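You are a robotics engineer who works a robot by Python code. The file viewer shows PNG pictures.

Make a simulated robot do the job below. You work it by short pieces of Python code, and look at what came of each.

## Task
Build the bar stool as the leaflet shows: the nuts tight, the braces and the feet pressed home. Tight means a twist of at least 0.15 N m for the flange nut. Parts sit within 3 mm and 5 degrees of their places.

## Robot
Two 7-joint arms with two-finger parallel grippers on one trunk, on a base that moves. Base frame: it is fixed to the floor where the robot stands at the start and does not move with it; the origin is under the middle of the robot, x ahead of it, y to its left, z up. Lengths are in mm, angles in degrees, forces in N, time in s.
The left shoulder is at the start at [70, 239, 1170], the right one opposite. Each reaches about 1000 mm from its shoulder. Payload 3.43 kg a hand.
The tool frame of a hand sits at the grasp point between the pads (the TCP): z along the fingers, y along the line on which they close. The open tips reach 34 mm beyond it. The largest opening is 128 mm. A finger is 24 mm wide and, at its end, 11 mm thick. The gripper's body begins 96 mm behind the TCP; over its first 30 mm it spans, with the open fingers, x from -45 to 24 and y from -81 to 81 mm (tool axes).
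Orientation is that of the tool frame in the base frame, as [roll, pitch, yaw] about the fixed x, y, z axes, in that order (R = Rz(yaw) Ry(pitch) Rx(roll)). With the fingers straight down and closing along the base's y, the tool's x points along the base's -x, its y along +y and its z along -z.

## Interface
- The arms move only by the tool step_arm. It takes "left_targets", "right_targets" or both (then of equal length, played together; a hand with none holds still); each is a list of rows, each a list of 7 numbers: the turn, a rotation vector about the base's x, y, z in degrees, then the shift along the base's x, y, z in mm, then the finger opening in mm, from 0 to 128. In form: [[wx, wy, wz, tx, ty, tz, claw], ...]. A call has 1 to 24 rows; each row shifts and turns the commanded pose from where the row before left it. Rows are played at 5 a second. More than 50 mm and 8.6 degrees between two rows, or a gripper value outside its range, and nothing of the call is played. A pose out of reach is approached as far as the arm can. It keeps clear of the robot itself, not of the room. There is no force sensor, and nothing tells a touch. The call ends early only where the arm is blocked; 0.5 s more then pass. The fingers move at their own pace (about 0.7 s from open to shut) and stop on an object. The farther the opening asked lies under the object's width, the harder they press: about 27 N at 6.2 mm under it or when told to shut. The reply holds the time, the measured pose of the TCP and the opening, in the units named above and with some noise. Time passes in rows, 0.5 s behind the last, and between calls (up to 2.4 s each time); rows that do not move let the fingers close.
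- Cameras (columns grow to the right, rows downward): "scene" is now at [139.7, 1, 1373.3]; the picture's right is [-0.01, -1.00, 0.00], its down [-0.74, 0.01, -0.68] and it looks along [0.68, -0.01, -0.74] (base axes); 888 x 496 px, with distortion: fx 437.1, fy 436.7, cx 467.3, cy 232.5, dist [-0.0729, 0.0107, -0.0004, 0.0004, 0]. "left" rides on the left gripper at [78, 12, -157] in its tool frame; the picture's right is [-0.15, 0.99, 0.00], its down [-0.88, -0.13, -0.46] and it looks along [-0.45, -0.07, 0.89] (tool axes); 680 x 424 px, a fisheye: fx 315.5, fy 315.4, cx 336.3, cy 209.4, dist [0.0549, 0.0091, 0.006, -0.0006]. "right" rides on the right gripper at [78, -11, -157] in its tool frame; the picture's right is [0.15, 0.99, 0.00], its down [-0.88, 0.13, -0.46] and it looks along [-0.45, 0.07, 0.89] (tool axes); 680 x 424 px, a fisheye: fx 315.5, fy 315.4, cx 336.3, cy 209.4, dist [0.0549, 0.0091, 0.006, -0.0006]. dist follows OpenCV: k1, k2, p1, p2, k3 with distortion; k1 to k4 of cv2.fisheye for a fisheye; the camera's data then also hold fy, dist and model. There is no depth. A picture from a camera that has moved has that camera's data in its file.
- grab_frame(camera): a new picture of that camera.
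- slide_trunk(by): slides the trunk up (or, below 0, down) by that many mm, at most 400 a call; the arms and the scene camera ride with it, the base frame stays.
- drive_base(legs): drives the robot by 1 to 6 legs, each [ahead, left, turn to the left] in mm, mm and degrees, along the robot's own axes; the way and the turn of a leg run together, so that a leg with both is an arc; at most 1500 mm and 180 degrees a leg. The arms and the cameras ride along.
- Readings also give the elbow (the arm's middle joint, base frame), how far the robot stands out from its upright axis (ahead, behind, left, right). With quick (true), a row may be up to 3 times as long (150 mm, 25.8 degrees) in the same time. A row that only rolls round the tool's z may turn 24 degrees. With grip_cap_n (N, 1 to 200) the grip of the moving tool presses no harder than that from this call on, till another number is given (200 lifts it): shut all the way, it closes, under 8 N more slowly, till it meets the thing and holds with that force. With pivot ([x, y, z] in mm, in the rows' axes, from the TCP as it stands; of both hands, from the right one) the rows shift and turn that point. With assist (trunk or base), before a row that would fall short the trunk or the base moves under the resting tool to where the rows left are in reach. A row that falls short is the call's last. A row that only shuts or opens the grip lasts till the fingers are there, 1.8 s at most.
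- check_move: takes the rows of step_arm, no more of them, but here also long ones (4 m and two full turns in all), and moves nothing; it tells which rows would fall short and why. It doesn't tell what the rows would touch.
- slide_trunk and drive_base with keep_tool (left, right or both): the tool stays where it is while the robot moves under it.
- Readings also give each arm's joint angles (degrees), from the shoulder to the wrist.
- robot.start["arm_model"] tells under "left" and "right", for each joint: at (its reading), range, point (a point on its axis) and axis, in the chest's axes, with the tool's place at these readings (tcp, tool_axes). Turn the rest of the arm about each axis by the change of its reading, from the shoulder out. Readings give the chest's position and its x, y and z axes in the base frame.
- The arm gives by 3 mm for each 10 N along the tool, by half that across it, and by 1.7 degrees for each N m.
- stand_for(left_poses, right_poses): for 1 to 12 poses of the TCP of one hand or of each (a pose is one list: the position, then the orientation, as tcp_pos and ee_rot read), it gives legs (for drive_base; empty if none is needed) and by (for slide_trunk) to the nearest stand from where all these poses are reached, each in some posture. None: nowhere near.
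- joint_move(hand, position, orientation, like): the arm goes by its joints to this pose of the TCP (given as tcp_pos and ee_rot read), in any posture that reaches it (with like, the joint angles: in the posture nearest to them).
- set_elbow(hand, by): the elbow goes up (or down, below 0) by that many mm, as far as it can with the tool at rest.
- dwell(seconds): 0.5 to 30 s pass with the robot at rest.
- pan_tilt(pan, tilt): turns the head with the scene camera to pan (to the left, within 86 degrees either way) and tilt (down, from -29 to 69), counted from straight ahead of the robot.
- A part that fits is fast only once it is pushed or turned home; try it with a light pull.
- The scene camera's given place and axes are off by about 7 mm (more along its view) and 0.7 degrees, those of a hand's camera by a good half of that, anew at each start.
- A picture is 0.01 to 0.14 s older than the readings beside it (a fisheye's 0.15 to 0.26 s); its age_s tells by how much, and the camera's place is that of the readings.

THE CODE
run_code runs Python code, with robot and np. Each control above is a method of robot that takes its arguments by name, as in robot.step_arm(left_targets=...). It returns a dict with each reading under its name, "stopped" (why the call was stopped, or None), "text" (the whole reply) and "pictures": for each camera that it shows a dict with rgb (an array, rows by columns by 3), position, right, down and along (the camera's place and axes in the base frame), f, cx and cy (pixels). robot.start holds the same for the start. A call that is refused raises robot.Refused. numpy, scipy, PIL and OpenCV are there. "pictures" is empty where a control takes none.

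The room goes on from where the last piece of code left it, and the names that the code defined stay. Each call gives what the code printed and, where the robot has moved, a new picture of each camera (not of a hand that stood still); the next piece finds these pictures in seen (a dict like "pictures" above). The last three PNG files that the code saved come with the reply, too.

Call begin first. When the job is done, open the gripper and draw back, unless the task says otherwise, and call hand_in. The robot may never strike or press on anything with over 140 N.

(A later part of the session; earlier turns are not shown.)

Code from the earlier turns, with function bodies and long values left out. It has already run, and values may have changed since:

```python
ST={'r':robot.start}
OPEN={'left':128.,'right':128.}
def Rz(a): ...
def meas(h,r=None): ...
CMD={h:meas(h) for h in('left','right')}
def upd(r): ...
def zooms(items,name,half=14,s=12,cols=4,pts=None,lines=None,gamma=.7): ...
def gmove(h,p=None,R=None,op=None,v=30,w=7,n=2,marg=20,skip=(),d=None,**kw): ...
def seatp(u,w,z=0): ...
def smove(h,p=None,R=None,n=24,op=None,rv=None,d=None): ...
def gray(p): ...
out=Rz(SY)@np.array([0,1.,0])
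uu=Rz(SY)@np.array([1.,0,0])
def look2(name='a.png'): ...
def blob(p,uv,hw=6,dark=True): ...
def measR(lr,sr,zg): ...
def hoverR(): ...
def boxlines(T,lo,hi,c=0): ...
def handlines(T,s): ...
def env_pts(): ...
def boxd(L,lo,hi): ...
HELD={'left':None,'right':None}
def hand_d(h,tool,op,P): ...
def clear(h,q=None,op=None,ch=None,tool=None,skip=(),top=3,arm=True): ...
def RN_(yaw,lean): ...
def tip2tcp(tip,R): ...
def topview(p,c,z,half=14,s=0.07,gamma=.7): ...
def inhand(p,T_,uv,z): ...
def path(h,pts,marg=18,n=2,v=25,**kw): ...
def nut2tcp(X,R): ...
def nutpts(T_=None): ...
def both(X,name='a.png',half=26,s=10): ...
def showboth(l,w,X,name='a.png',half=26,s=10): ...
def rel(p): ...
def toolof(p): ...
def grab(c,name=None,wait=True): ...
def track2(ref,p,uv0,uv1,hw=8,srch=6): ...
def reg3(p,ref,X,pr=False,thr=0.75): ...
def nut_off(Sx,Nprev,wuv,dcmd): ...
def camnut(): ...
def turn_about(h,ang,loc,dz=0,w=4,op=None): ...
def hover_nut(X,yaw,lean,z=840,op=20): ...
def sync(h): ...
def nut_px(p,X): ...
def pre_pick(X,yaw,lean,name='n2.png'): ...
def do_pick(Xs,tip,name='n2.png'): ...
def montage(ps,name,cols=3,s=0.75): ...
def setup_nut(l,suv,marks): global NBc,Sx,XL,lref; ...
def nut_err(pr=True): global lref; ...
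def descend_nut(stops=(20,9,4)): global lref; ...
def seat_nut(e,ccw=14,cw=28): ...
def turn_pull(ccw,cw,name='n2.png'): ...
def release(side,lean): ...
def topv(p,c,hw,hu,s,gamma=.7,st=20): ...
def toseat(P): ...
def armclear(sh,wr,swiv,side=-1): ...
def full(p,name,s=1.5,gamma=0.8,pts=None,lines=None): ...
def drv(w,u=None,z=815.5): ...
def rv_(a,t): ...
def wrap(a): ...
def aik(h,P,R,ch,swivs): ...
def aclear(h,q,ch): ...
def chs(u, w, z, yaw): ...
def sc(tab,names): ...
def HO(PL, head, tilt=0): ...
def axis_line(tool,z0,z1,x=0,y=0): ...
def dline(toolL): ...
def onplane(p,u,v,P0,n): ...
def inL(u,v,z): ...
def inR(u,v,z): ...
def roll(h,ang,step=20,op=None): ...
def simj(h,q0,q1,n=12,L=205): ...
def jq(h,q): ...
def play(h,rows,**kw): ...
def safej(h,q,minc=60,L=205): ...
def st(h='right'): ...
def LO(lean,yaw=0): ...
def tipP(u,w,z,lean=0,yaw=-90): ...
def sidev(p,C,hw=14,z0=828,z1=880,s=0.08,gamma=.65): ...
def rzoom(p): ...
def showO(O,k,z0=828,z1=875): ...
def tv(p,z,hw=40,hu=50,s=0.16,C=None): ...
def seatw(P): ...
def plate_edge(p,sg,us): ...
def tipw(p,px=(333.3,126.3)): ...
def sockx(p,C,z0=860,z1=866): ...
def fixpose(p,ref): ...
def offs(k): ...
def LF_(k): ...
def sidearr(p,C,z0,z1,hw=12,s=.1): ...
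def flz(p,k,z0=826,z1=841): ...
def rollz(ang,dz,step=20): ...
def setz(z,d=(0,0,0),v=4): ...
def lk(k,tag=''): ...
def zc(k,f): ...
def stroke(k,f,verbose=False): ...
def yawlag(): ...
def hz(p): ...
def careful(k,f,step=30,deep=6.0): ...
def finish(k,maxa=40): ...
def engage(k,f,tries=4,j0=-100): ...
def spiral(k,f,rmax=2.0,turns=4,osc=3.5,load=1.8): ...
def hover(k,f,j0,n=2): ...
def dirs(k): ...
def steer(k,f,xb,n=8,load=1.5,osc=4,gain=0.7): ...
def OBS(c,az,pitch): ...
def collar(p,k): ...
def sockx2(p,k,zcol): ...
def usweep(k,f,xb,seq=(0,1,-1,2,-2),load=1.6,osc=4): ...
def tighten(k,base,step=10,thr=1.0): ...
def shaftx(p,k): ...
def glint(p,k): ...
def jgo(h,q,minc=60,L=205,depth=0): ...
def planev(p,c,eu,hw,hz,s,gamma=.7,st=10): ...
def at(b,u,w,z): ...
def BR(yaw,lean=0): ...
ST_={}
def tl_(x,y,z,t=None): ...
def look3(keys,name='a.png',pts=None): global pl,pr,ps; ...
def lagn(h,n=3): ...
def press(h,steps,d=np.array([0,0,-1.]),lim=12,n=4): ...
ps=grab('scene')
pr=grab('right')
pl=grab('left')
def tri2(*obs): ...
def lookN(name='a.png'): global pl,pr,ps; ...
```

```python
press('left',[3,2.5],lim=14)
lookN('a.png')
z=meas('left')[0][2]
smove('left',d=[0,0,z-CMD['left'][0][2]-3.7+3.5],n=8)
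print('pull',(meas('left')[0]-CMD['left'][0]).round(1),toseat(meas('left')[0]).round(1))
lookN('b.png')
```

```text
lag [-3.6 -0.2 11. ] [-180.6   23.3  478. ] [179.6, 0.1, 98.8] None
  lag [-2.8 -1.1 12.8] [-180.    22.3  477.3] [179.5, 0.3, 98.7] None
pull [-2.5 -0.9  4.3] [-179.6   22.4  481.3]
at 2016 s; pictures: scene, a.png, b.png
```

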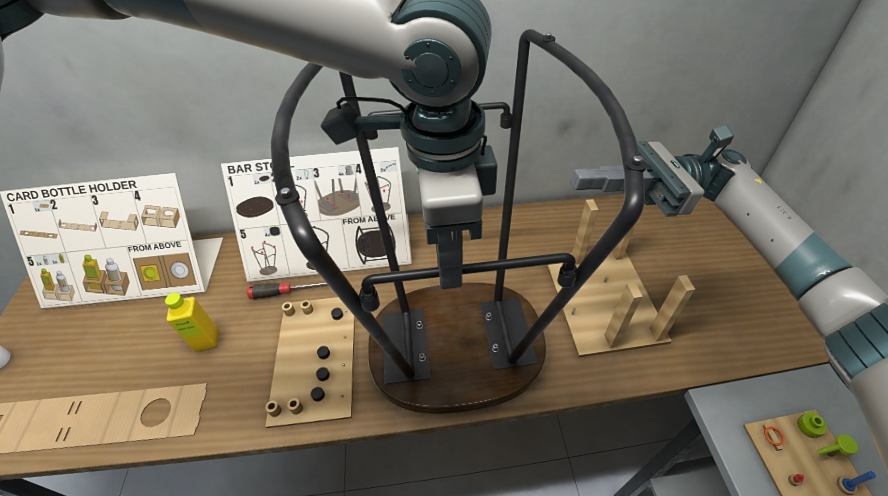

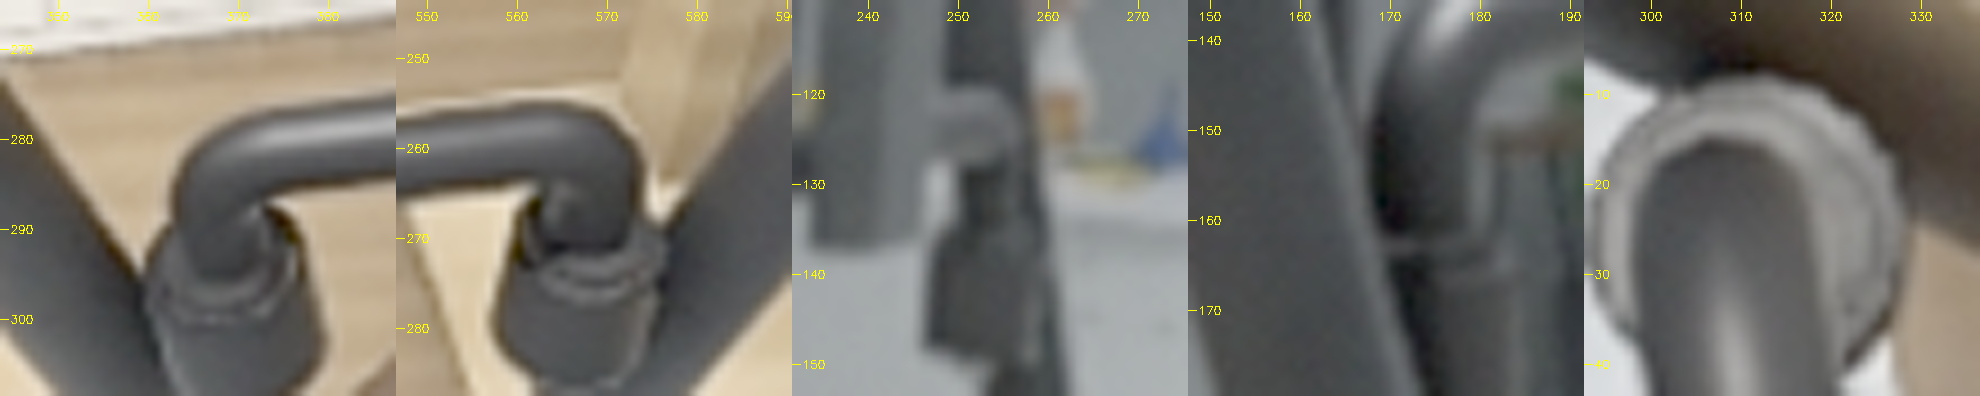

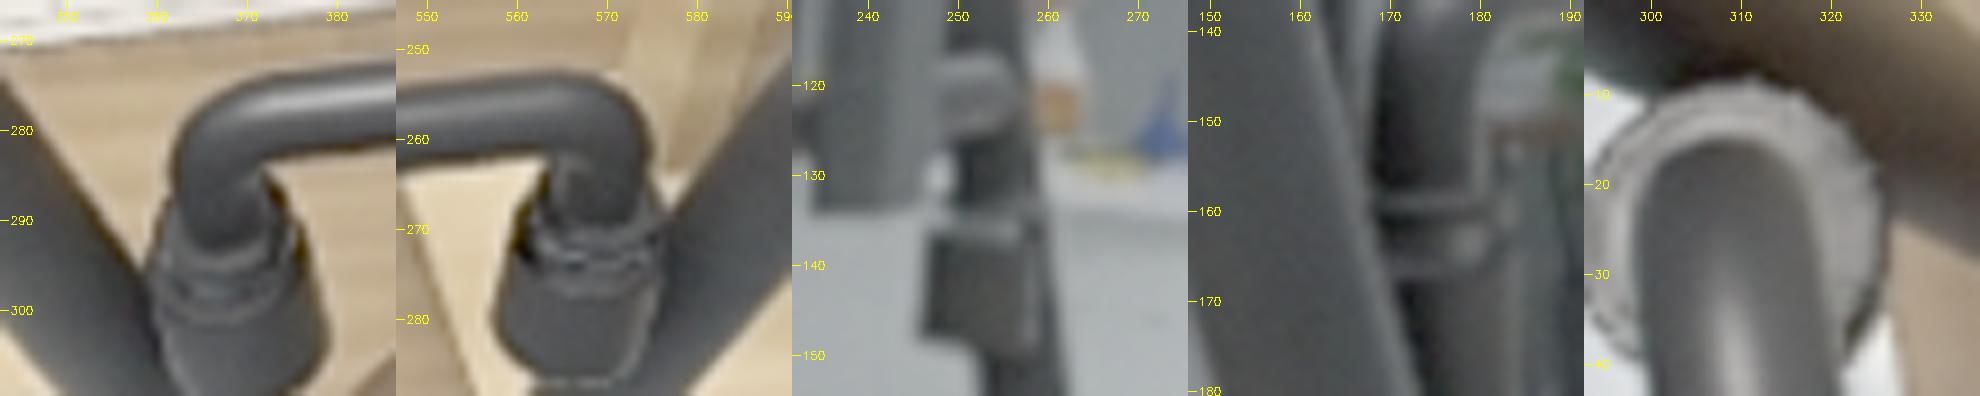

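```python
press('left',[6,5,3,3,2,2],lim=17)
lookN('a.png')
z=meas('left')[0][2]
smove('left',d=[0,0,z-CMD['left'][0][2]-3.7+3.0],n=8)
print('pull',(meas('left')[0]-CMD['left'][0]).round(1),toseat(meas('left')[0]).round(1))
lookN('b.png')
```

```text
lag [-1.6 -1.2  5.8] [-178.8   22.   476.8] [179.5, 0.2, 98.7] None
  lag [-1.6 -1.3 10.8] [-178.8   21.9  476.8] [179.4, 0.2, 98.7] None
  lag [-3.  -1.3 12.3] [-180.2   22.1  475.3] [179.3, 0.3, 98.7] None
  lag [-1.8 -1.1 12.2] [-179.    22.1  472.2] [179.4, 0.4, 98.6] None
  lag [-1.  -0.4 12.4] [-178.1   22.7  470.4] [179.2, 0.3, 98.7] None
  lag [-1.1 -2.8 12.6] [-178.5   20.3  468.6] [179.2, 0.3, 98.7] None
pull [-2.6 -0.9  5.1] [-179.7   22.4  472.9]
at 2027 s; pictures: scene, left, a.png, b.png
```

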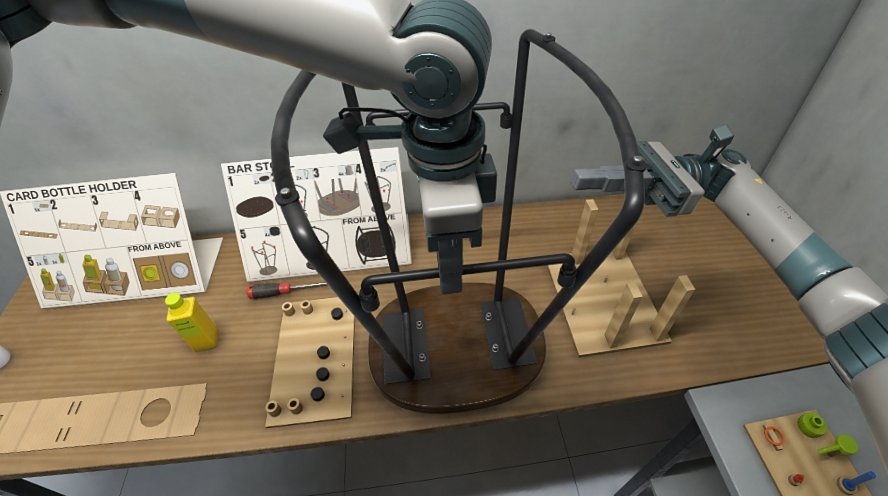

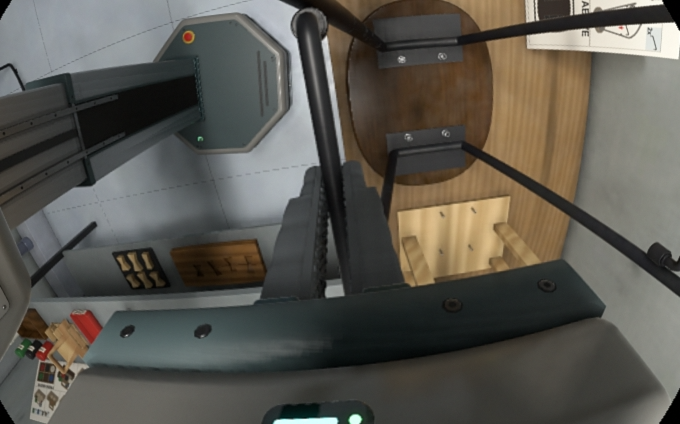

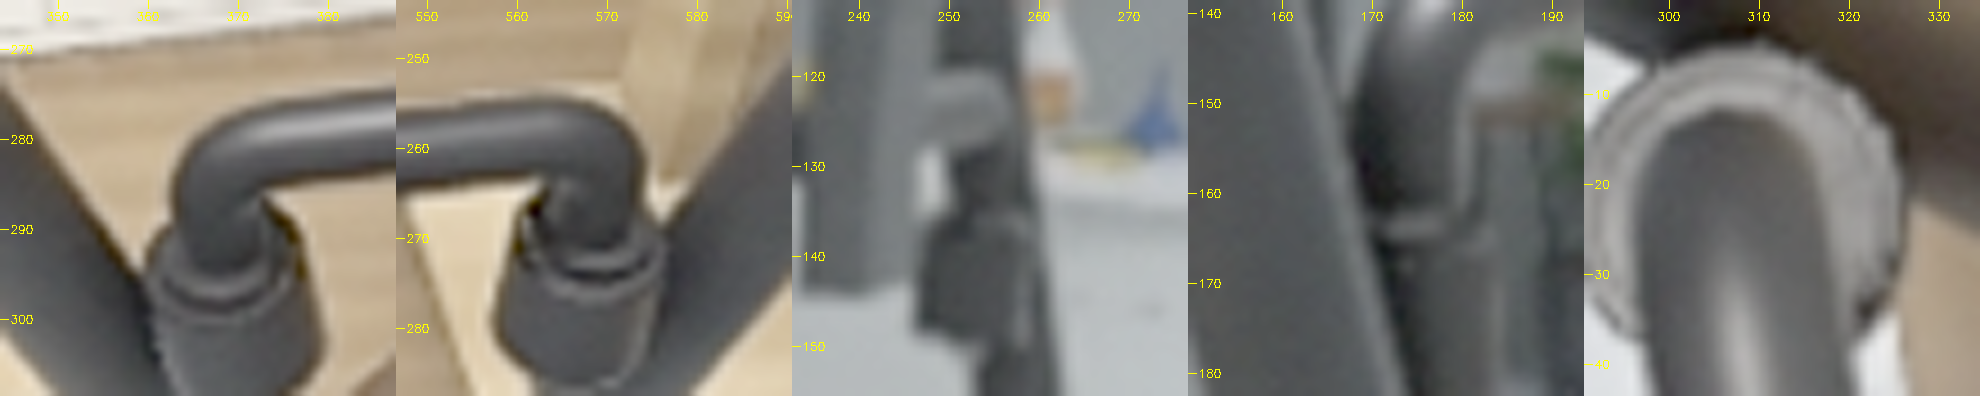

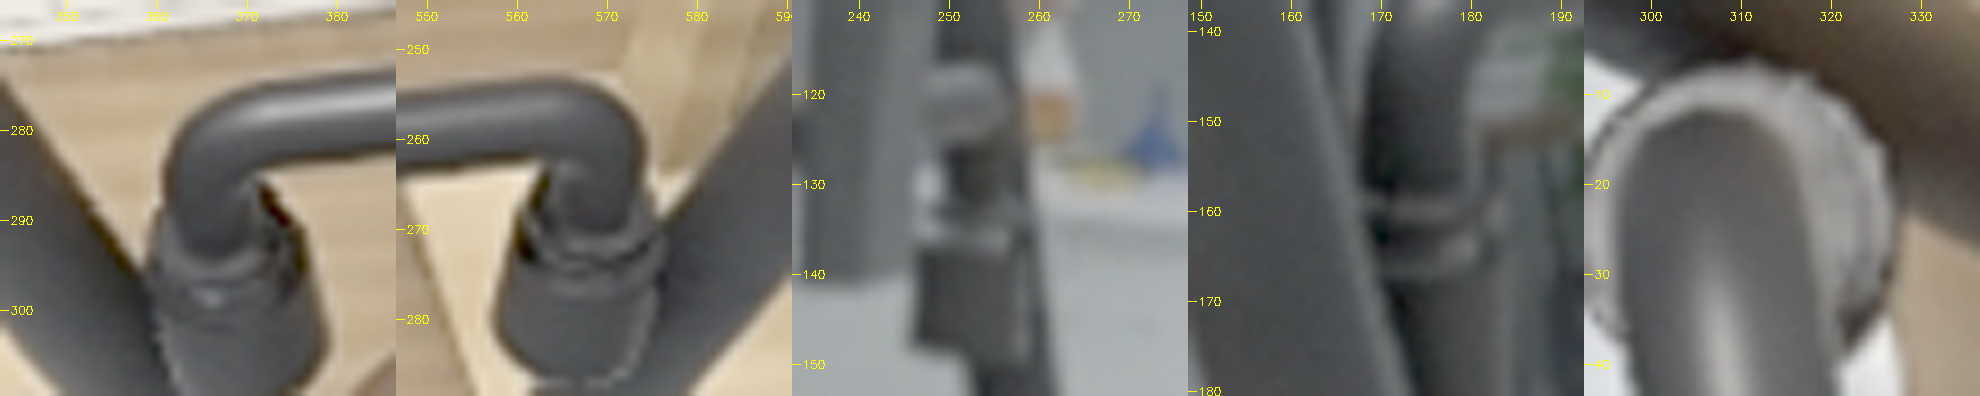

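```python
press('left',[6],lim=17)
smove('left',op=30,n=3);HELD['left']=None
smove('left',d=[0,0,45],n=6)
smove('left',op=0,n=3)
r=gmove('left',seatp(-177.5,2,503),CMD['left'][1],marg=10)
print('free',(meas('left')[0]-CMD['left'][0]).round(1),toseat(meas('left')[0]).round(1))
lookN()
```

```text
lag [-2.4 -0.6  6.6] [-179.5   22.7  468.4] [179.5, 0.4, 98.7] None
free [-1.6 -1.3  4.4] [-179.2    0.9  507.4]
at 2034 s; pictures: scene, left, a.png
```

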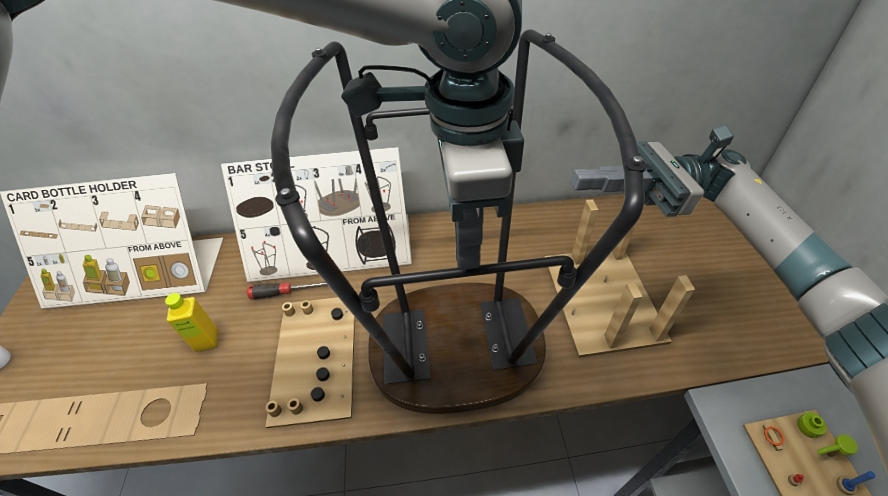

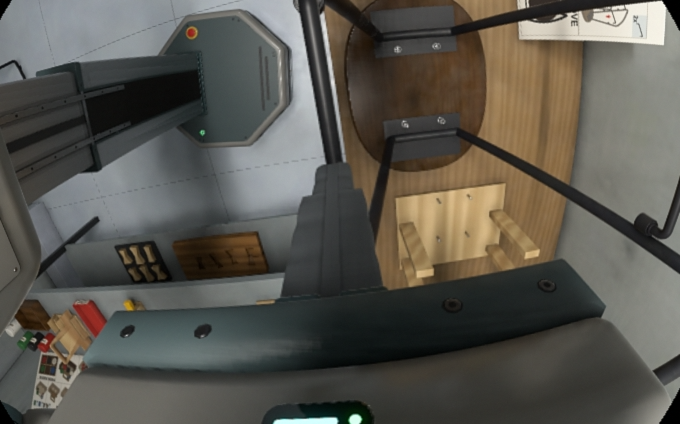

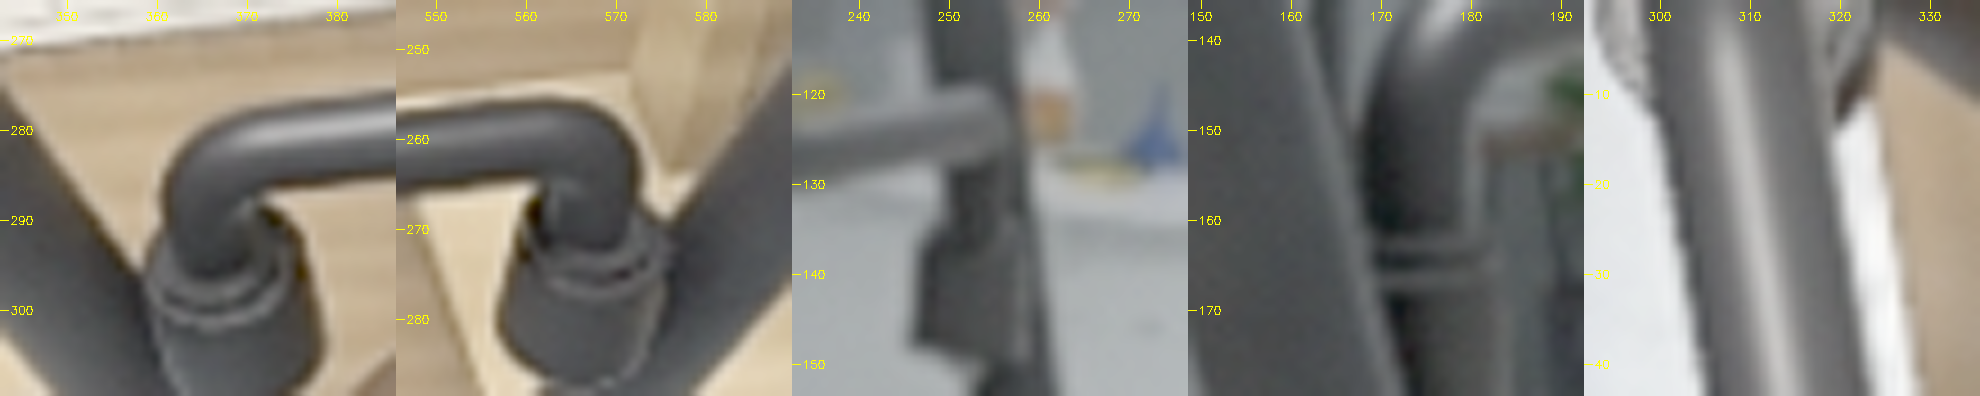

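```python
press('left',[11,4,3,3,2,2,2,2],lim=18.5)
lookN()
smove('left',d=[0,0,seatp(0,0,503)[2]-CMD['left'][0][2]],n=8)
```

```text
lag [-1.3 -2.4  4.1] [-1.791e+02 -2.000e-01  4.961e+02] [179.7, -0.1, 98.7] None
  lag [-2.8 -3.4  7.2] [-180.7   -1.   495.2] [179.6, 0.1, 98.8] None
  lag [-2.8 -3.3 10.1] [-180.7   -0.9  495.1] [179.6, 0.2, 98.8] None
  lag [-2.9 -3.3 13.1] [-180.8   -0.8  495.1] [179.5, 0.3, 98.7] None
SHORT? [-3.  -3.4 15. ] 0.6
  lag [0. 0. 0.] [-180.9   -0.9  495. ] [179.4, 0.2, 98.7] short
at 2042 s; pictures: scene, left, a.png
```

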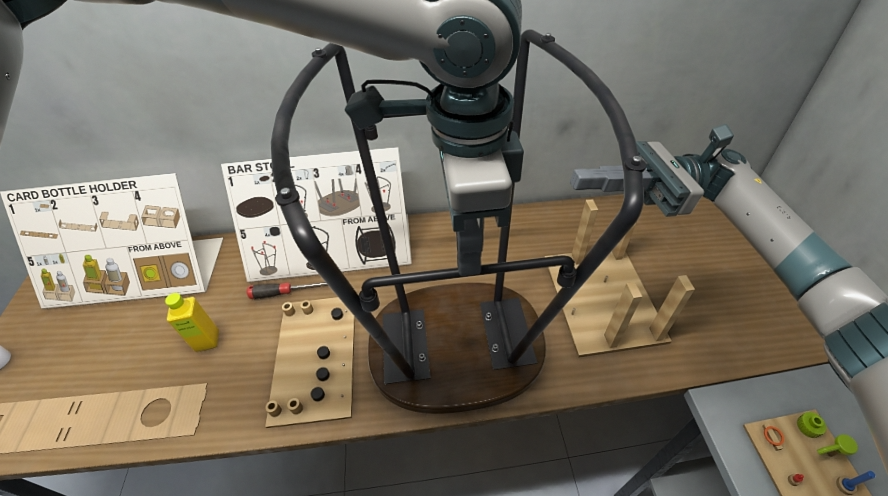

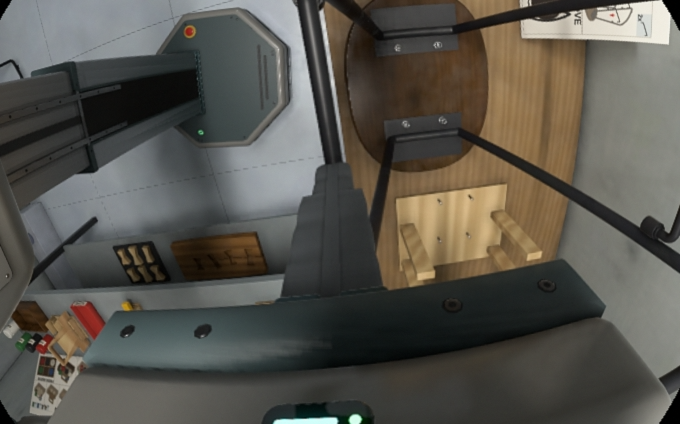

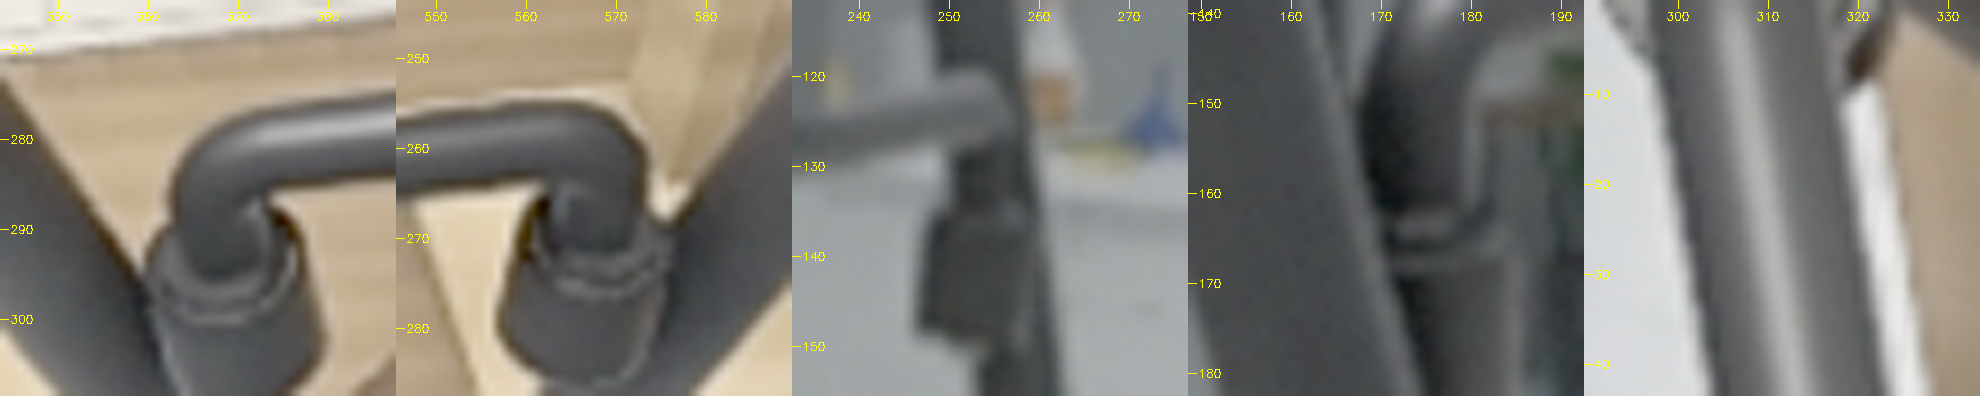

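```python
p_,R_=CMD['left'];CMD['left']=(p_+np.array([3.0,3.4,-15.0]),Rz(0.55)@BR(-90))
print('lag now',(meas('left')[0]-CMD['left'][0]).round(1),toseat(meas('left')[0]).round(1))
def raw(h,d,n=4,op=None):
    d=np.array(d,float);s=np.diff((1-np.cos(np.linspace(0,np.pi,n+1)))/2)
    op=OPEN[h] if op is None else op
    r=robot.step_arm(**{h+'_targets':[[0,0,0]+list(d*k)+[op] for k in s]});upd(r);OPEN[h]=op
    CMD[h]=(CMD[h][0]+d,CMD[h][1])
    return r
def press(h,steps,d=np.array([0,0,-1.]),lim=12,n=4):
    for s in steps:
        r=raw(h,d*s,n=n)
        lag=meas(h)[0]-CMD[h][0]
        print('  lag',lag.round(1),toseat(meas(h)[0]).round(1),ST['r'][h+'_ee_rot'],r['stopped'])
        if -lag@d>=lim or r['stopped']: break
np.set_printoptions(suppress=True)
press('left',[6,3,2,2],lim=19)
lookN()
raw('left',[0,0,seatp(0,0,503)[2]-CMD['left'][0][2]],n=8)
print('free',(meas('left')[0]-CMD['left'][0]).round(1),toseat(meas('left')[0]).round(1))
```

```text
lag now [-2.8 -3.4  7.2] [-180.7   -1.   495.2]
  lag [-2.9 -3.3 13.1] [-180.8   -0.8  495.1] [179.6, 0.3, 98.6] None
  lag [-3.  -3.4 16. ] [-180.9   -0.9  495. ] [179.4, 0.1, 98.7] None
  lag [-3.  -3.3 18. ] [-180.9   -0.8  495. ] [179.3, 0.2, 98.7] None
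  lag [-3.2 -3.4 19.9] [-181.1   -0.9  494.9] [179.1, 0.2, 98.8] None
free [-3.  -1.2  4.6] [-180.6    1.2  507.6]
at 2049 s; pictures: scene, left, a.png
```

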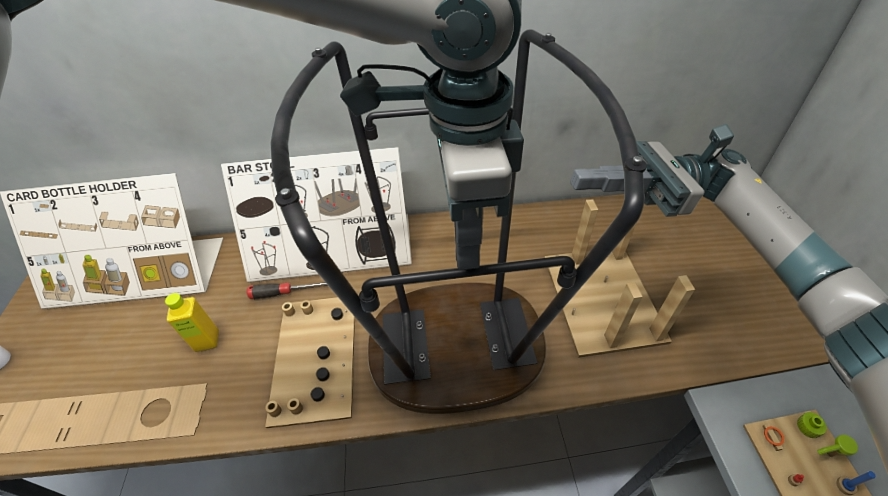

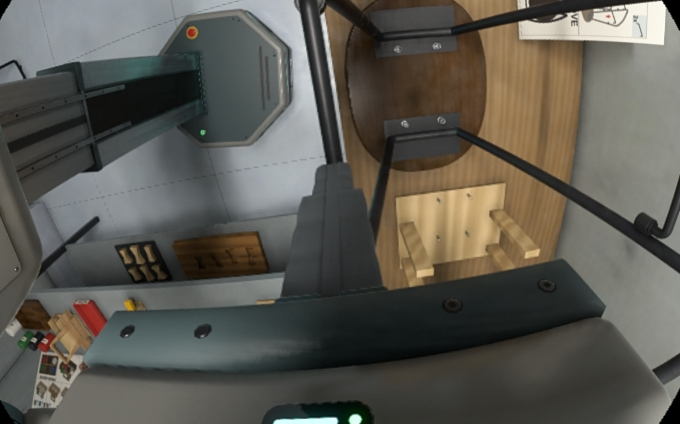

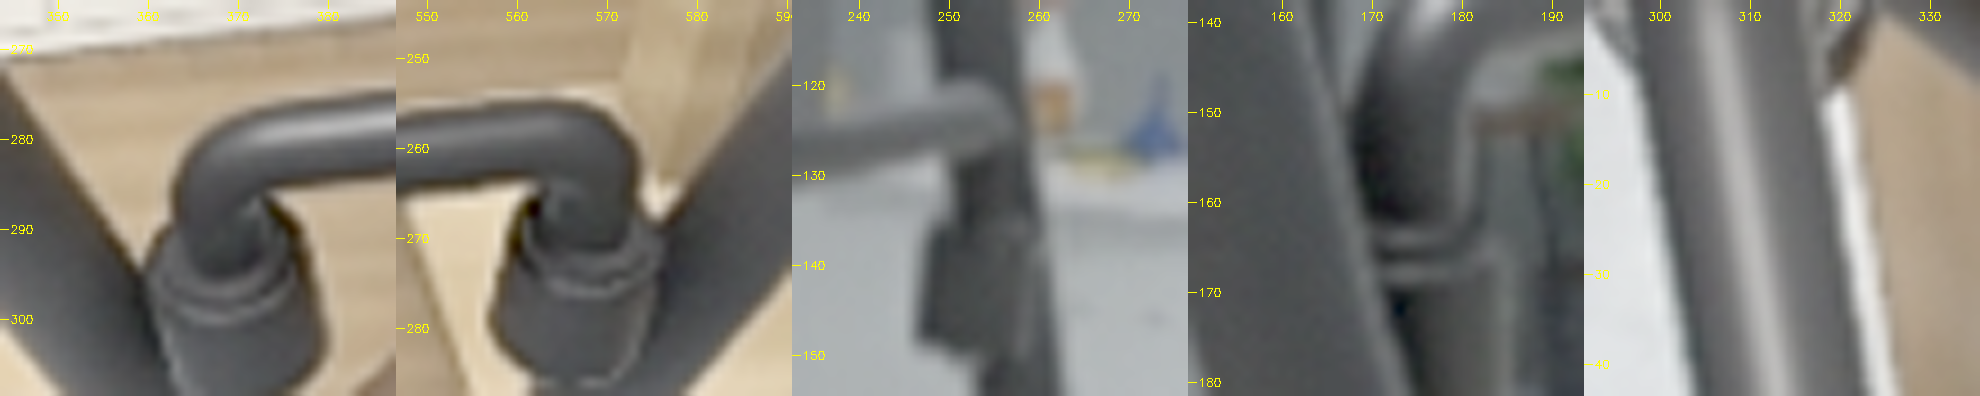

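```python
raw('left',uu*0.5,op=30,n=3)
raw('left',[0,0,-28],n=6)
print('free',(meas('left')[0]-CMD['left'][0]).round(1),toseat(meas('left')[0]).round(1))
raw('left',[0,0,0],op=14,n=2);raw('left',[0,0,0],op=0,n=3)
print('grip',ST['r']['left_opening'],(meas('left')[0]-CMD['left'][0]).round(1),toseat(meas('left')[0]).round(1))
lookN('a.png')
press('left',[2,1.5],d=np.array([0,0,1.]),lim=99)
lookN('b.png')
```

```text
free [-3.1 -0.9  4.4] [-180.1    1.6  479.4]
grip 11.2 [-2.8 -1.2  4.6] [-179.9    1.2  479.6]
  lag [-2.8 -1.2  2.6] [-179.9    1.2  479.6] [179.8, -0.2, 98.6] None
  lag [-2.7 -1.2  1.1] [-179.8    1.2  479.6] [179.8, -0.2, 98.6] None
at 2058 s; pictures: scene, left, a.png, b.png
```

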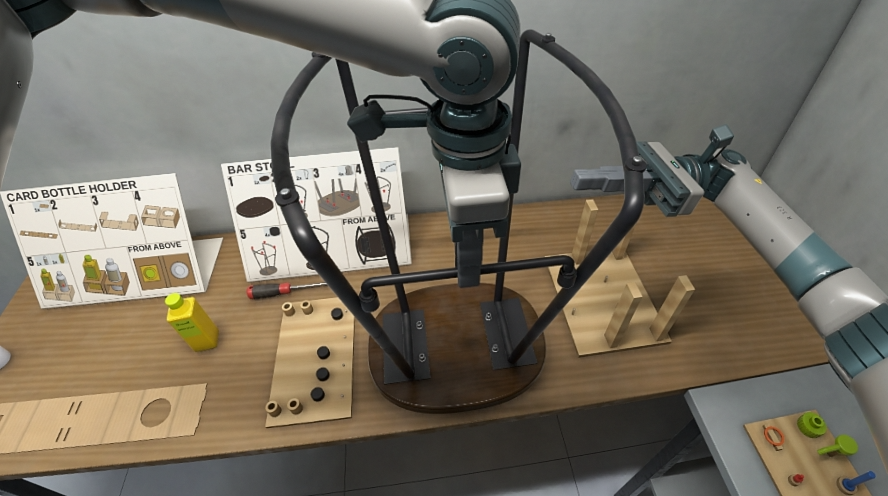

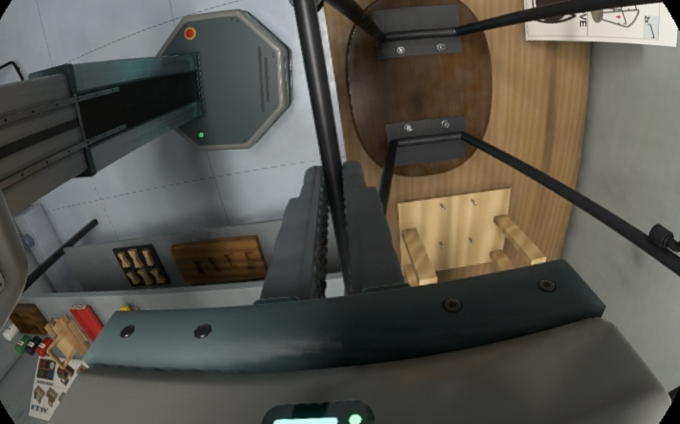

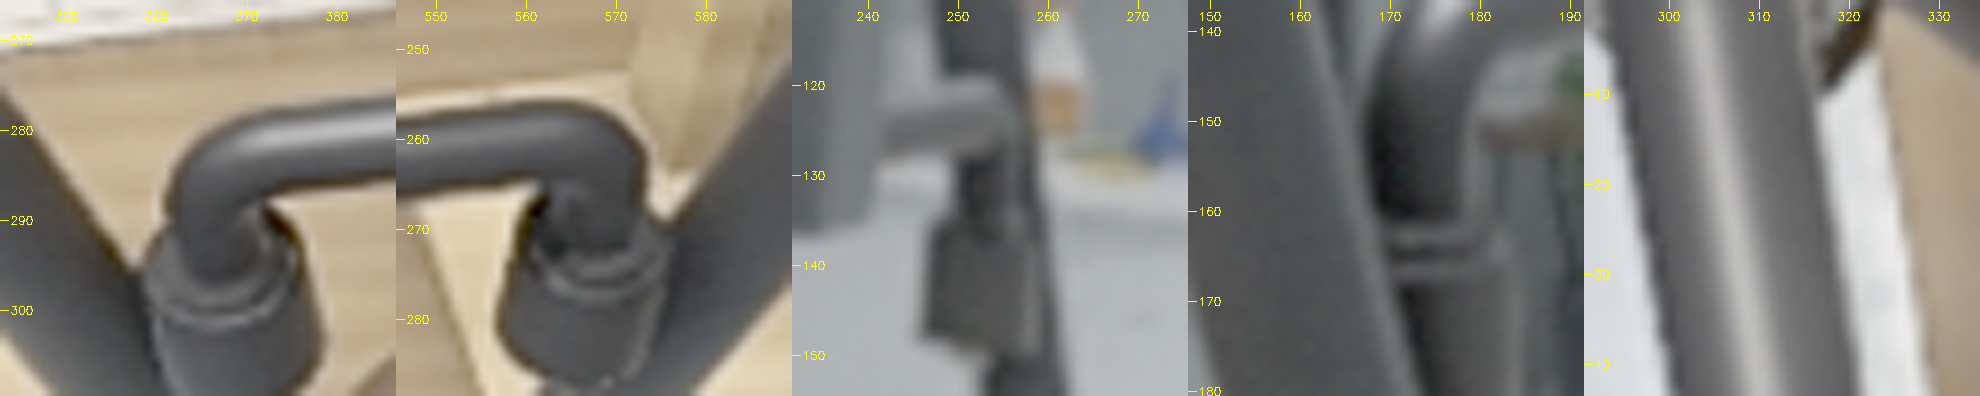

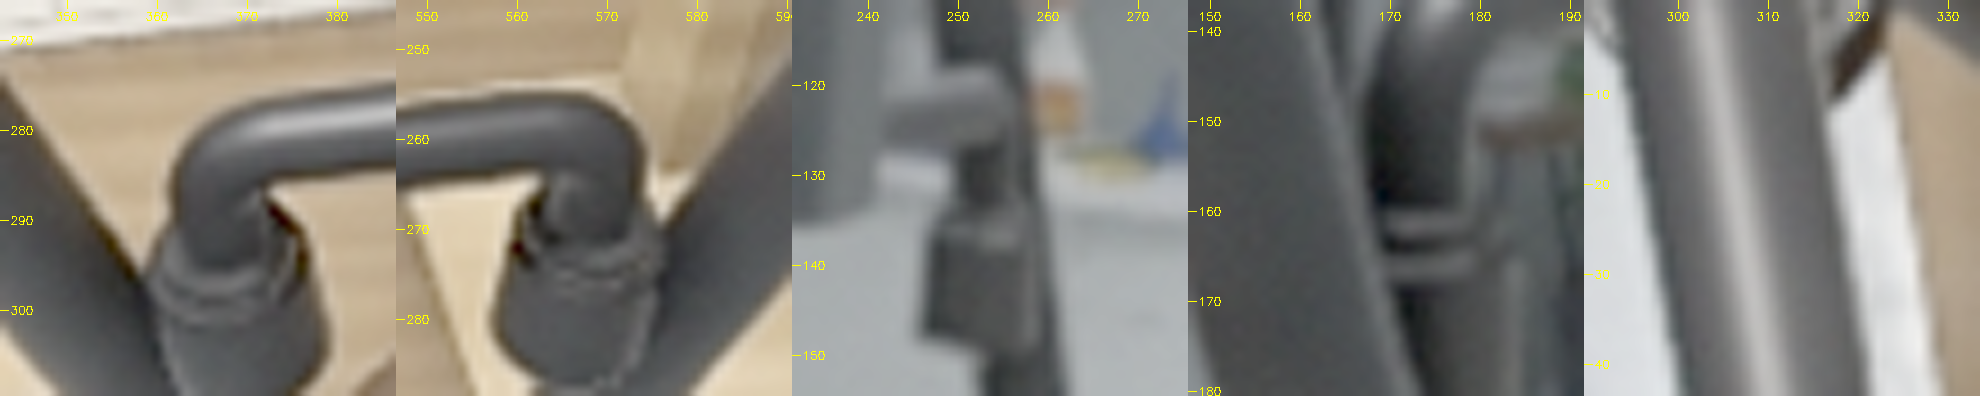

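```python
r=robot.dwell(seconds=1);upd(r);print((meas('left')[0]-CMD['left'][0]).round(1),toseat(meas('left')[0]).round(1),ST['r']['chest position'],meas('right')[0])
lookN('a.png')
press('left',[2],d=np.array([0,0,1.]),lim=99)
lookN('b.png')
r=robot.dwell(seconds=1);upd(r);print((meas('left')[0]-CMD['left'][0]).round(1),toseat(meas('left')[0]).round(1),ST['r']['chest position'],meas('right')[0])
```

```text
[-2.5  0.   3.2] [-179.4    2.4  481.7] [36.8, -0.9, 1460.9] [ 669.  -190.6 1274.7]
  lag [-0.6 -1.4  3.8] [-177.7    0.7  484.3] [179.9, -0.3, 98.6] None
[-0.5 -1.6  3.9] [-177.7    0.5  484.4] [36.8, -0.9, 1460.9] [ 669.  -190.6 1274.7]
at 2065 s; pictures: scene, a.png, b.png
```

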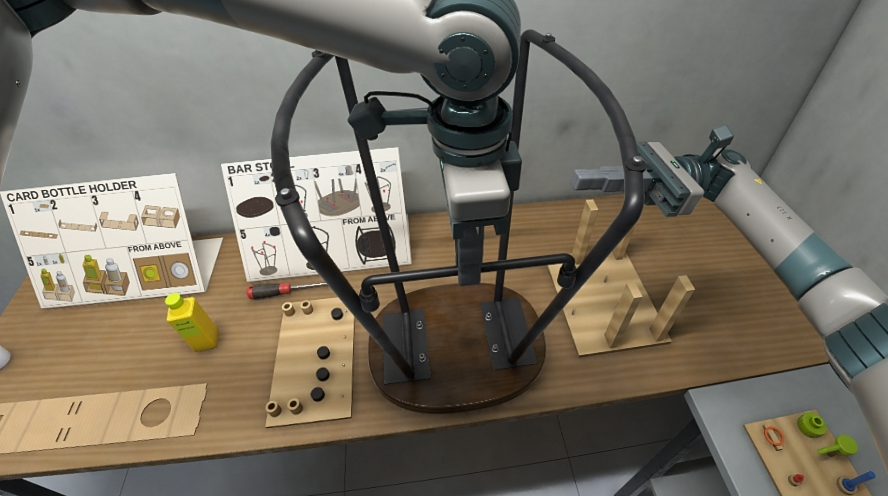

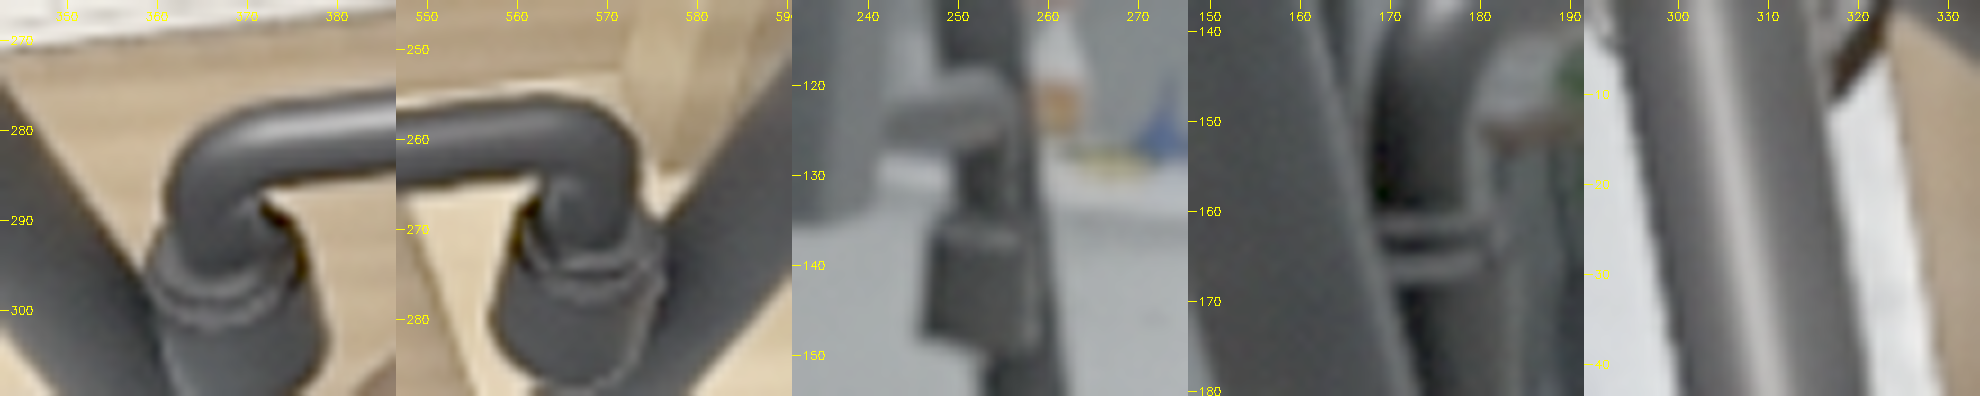

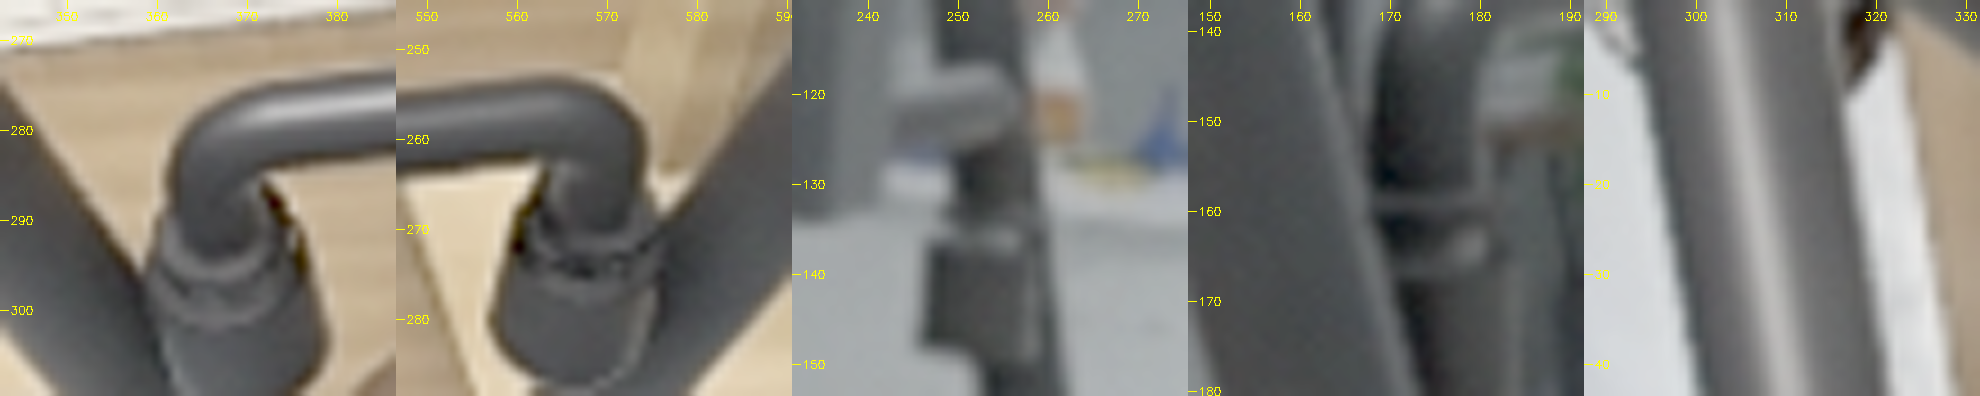

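```python
press('left',[5,3,3,2.5],lim=12)
z=meas('left')[0][2]
raw('left',[0,0,z-CMD['left'][0][2]-4.0],n=6)
print('neutral',(meas('left')[0]-CMD['left'][0]).round(1),toseat(meas('left')[0]).round(1))
lookN('a.png')
for s in [1,1]:
    raw('left',[0,0,s],n=3)
    for k in range(2):
        r=robot.dwell(seconds=1);upd(r);print(s,(meas('left')[0]-CMD['left'][0]).round(1),toseat(meas('left')[0]).round(1))
lookN('b.png')
```

```text
lag [-1.9 -2.6  4.6] [-179.2   -0.3  480.1] [179.8, -0.2, 98.6] None
  lag [-1.9 -2.6  7.6] [-179.2   -0.3  480.1] [179.8, -0.2, 98.6] None
  lag [-1.9 -2.6 10.6] [-179.2   -0.3  480.1] [179.7, -0.2, 98.7] None
  lag [-1.6 -0.9 11.2] [-178.7    1.4  478.2] [179.6, -0.1, 98.6] None
neutral [-1.7 -0.7  3.9] [-178.7    1.6  478.1]
1 [-2.8 -2.5  4.2] [-180.1   -0.   479.4]
1 [-2.8 -2.6  4.2] [-180.1   -0.1  479.4]
1 [-4.7 -1.1  3.6] [-181.8    1.6  479.8]
1 [-4.7 -1.   3.6] [-181.7    1.7  479.8]
at 2079 s; pictures: scene, left, a.png, b.png
```

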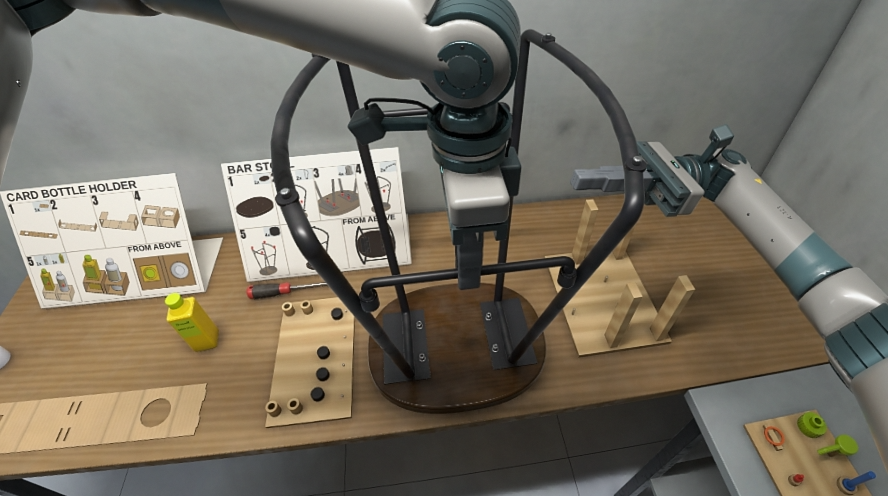

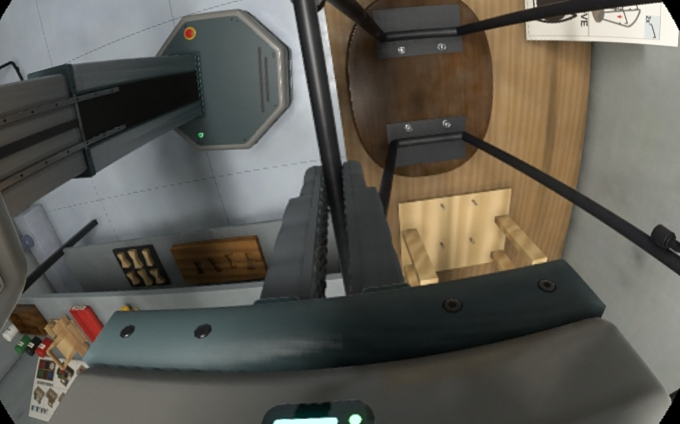

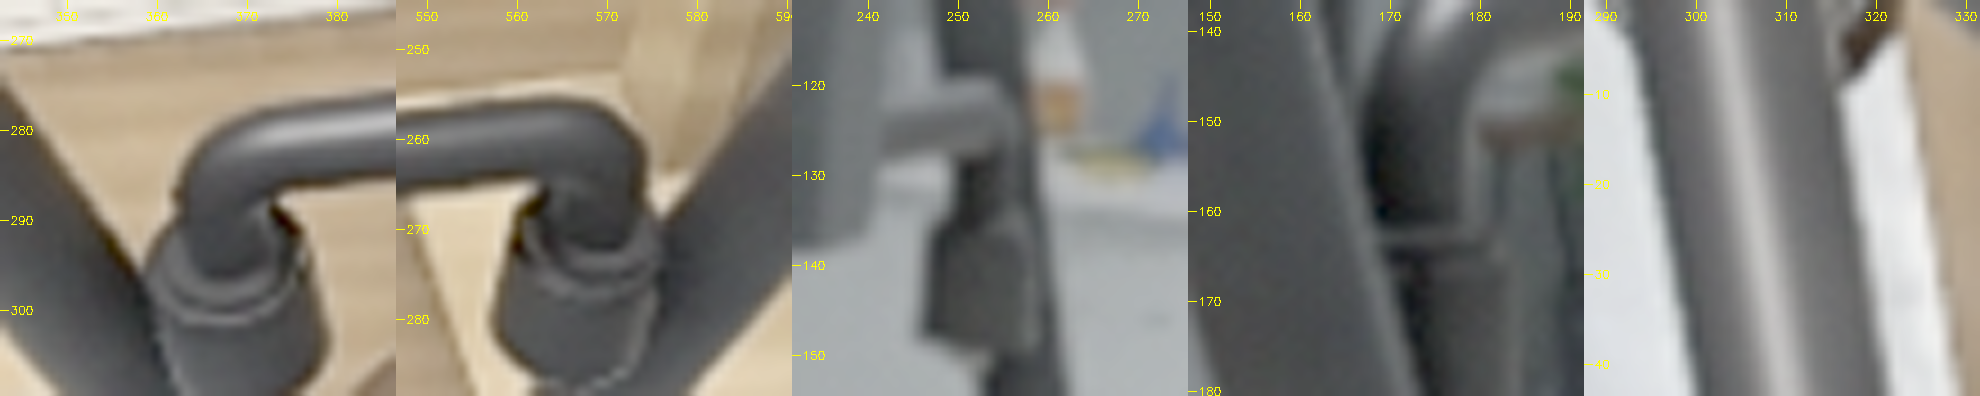

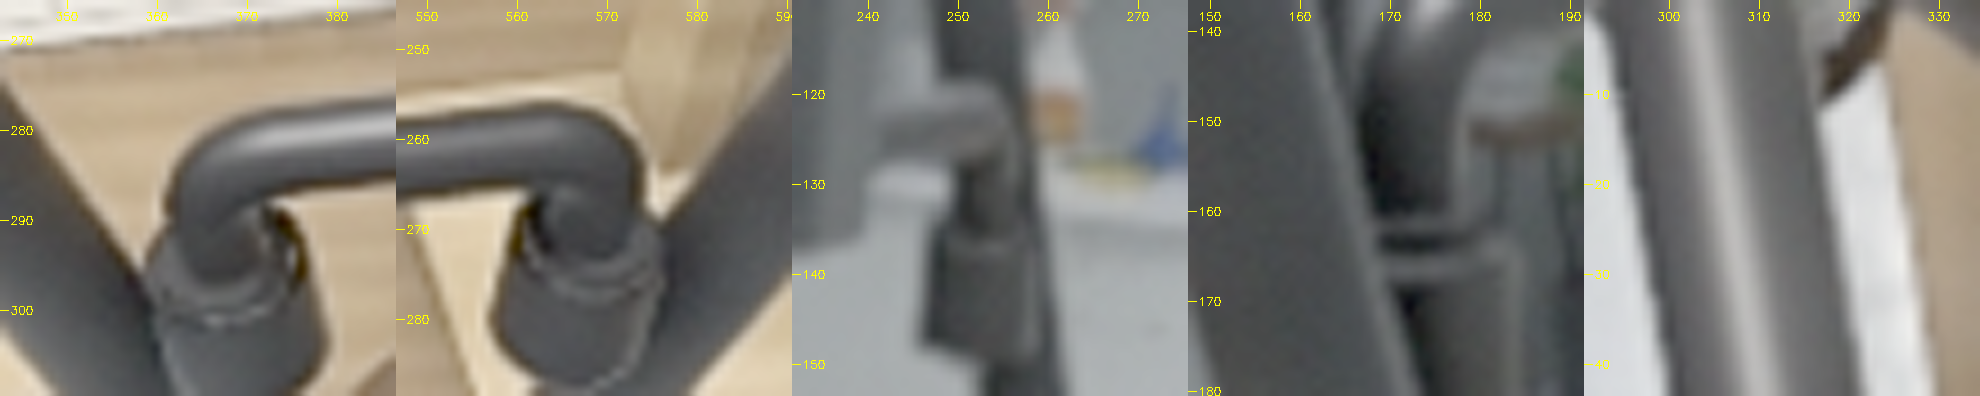

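```python
raw('left',[0,0,-3],n=3)
raw('left',[0,0,0],op=30,n=3)
raw('left',[0,0,seatp(0,0,503)[2]-CMD['left'][0][2]],n=6)
raw('left',[0,0,0],op=0,n=3)
print('free',(meas('left')[0]-CMD['left'][0]).round(1),toseat(meas('left')[0]).round(1))
press('left',[11,6,5,3,2,2],lim=20.5)
r=robot.dwell(seconds=1);upd(r)
raw('left',[0,0,seatp(0,0,503)[2]-CMD['left'][0][2]],n=8)
raw('left',[0,0,0],op=30,n=3)
raw('left',[0,0,-28],n=6)
print('free',(meas('left')[0]-CMD['left'][0]).round(1),toseat(meas('left')[0]).round(1))
raw('left',[0,0,0],op=14,n=2);raw('left',[0,0,0],op=0,n=3)
print('grip',ST['r']['left_opening'],(meas('left')[0]-CMD['left'][0]).round(1),toseat(meas('left')[0]).round(1))
lookN('a.png')
for s in [1,1]:
    raw('left',[0,0,s],n=3)
    for k in range(2):
        r=robot.dwell(seconds=1);upd(r);print(s,(meas('left')[0]-CMD['left'][0]).round(1),toseat(meas('left')[0]).round(1))
lookN('b.png')
```

```text
free [-3.7 -1.5  4.5] [-180.8    1.1  507.5]
  lag [-2.6 -2.1  3. ] [-179.8    0.3  495. ] [179.9, 0.2, 99.1] None
  lag [-2.8 -2.2  8.8] [-180.     0.3  494.8] [179.6, 0.1, 99.0] None
  lag [-2.7 -2.2 13.7] [-179.9    0.2  494.7] [179.5, 0.2, 99.0] None
  lag [-2.4 -2.2 16.7] [-179.6    0.2  494.7] [179.4, 0.3, 99.2] None
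  lag [-2.5 -2.2 18.7] [-179.7    0.2  494.7] [179.3, 0.3, 99.2] None
  lag [-2.5 -2.2 20.6] [-179.7    0.2  494.6] [179.3, 0.3, 99.2] None
free [-3.9 -1.1  1.6] [-181.     1.5  476.6]
grip 11.2 [-2.6 -2.2  4.2] [-179.8    0.2  479.2]
1 [-2.6 -2.2  3.2] [-179.8    0.2  479.2]
1 [-2.6 -2.2  3.2] [-179.8    0.2  479.2]
1 [-2.6 -2.2  2.2] [-179.8    0.2  479.2]
1 [-2.6 -2.2  2.2] [-179.8    0.2  479.2]
at 2106 s; pictures: scene, a.png, b.png
```

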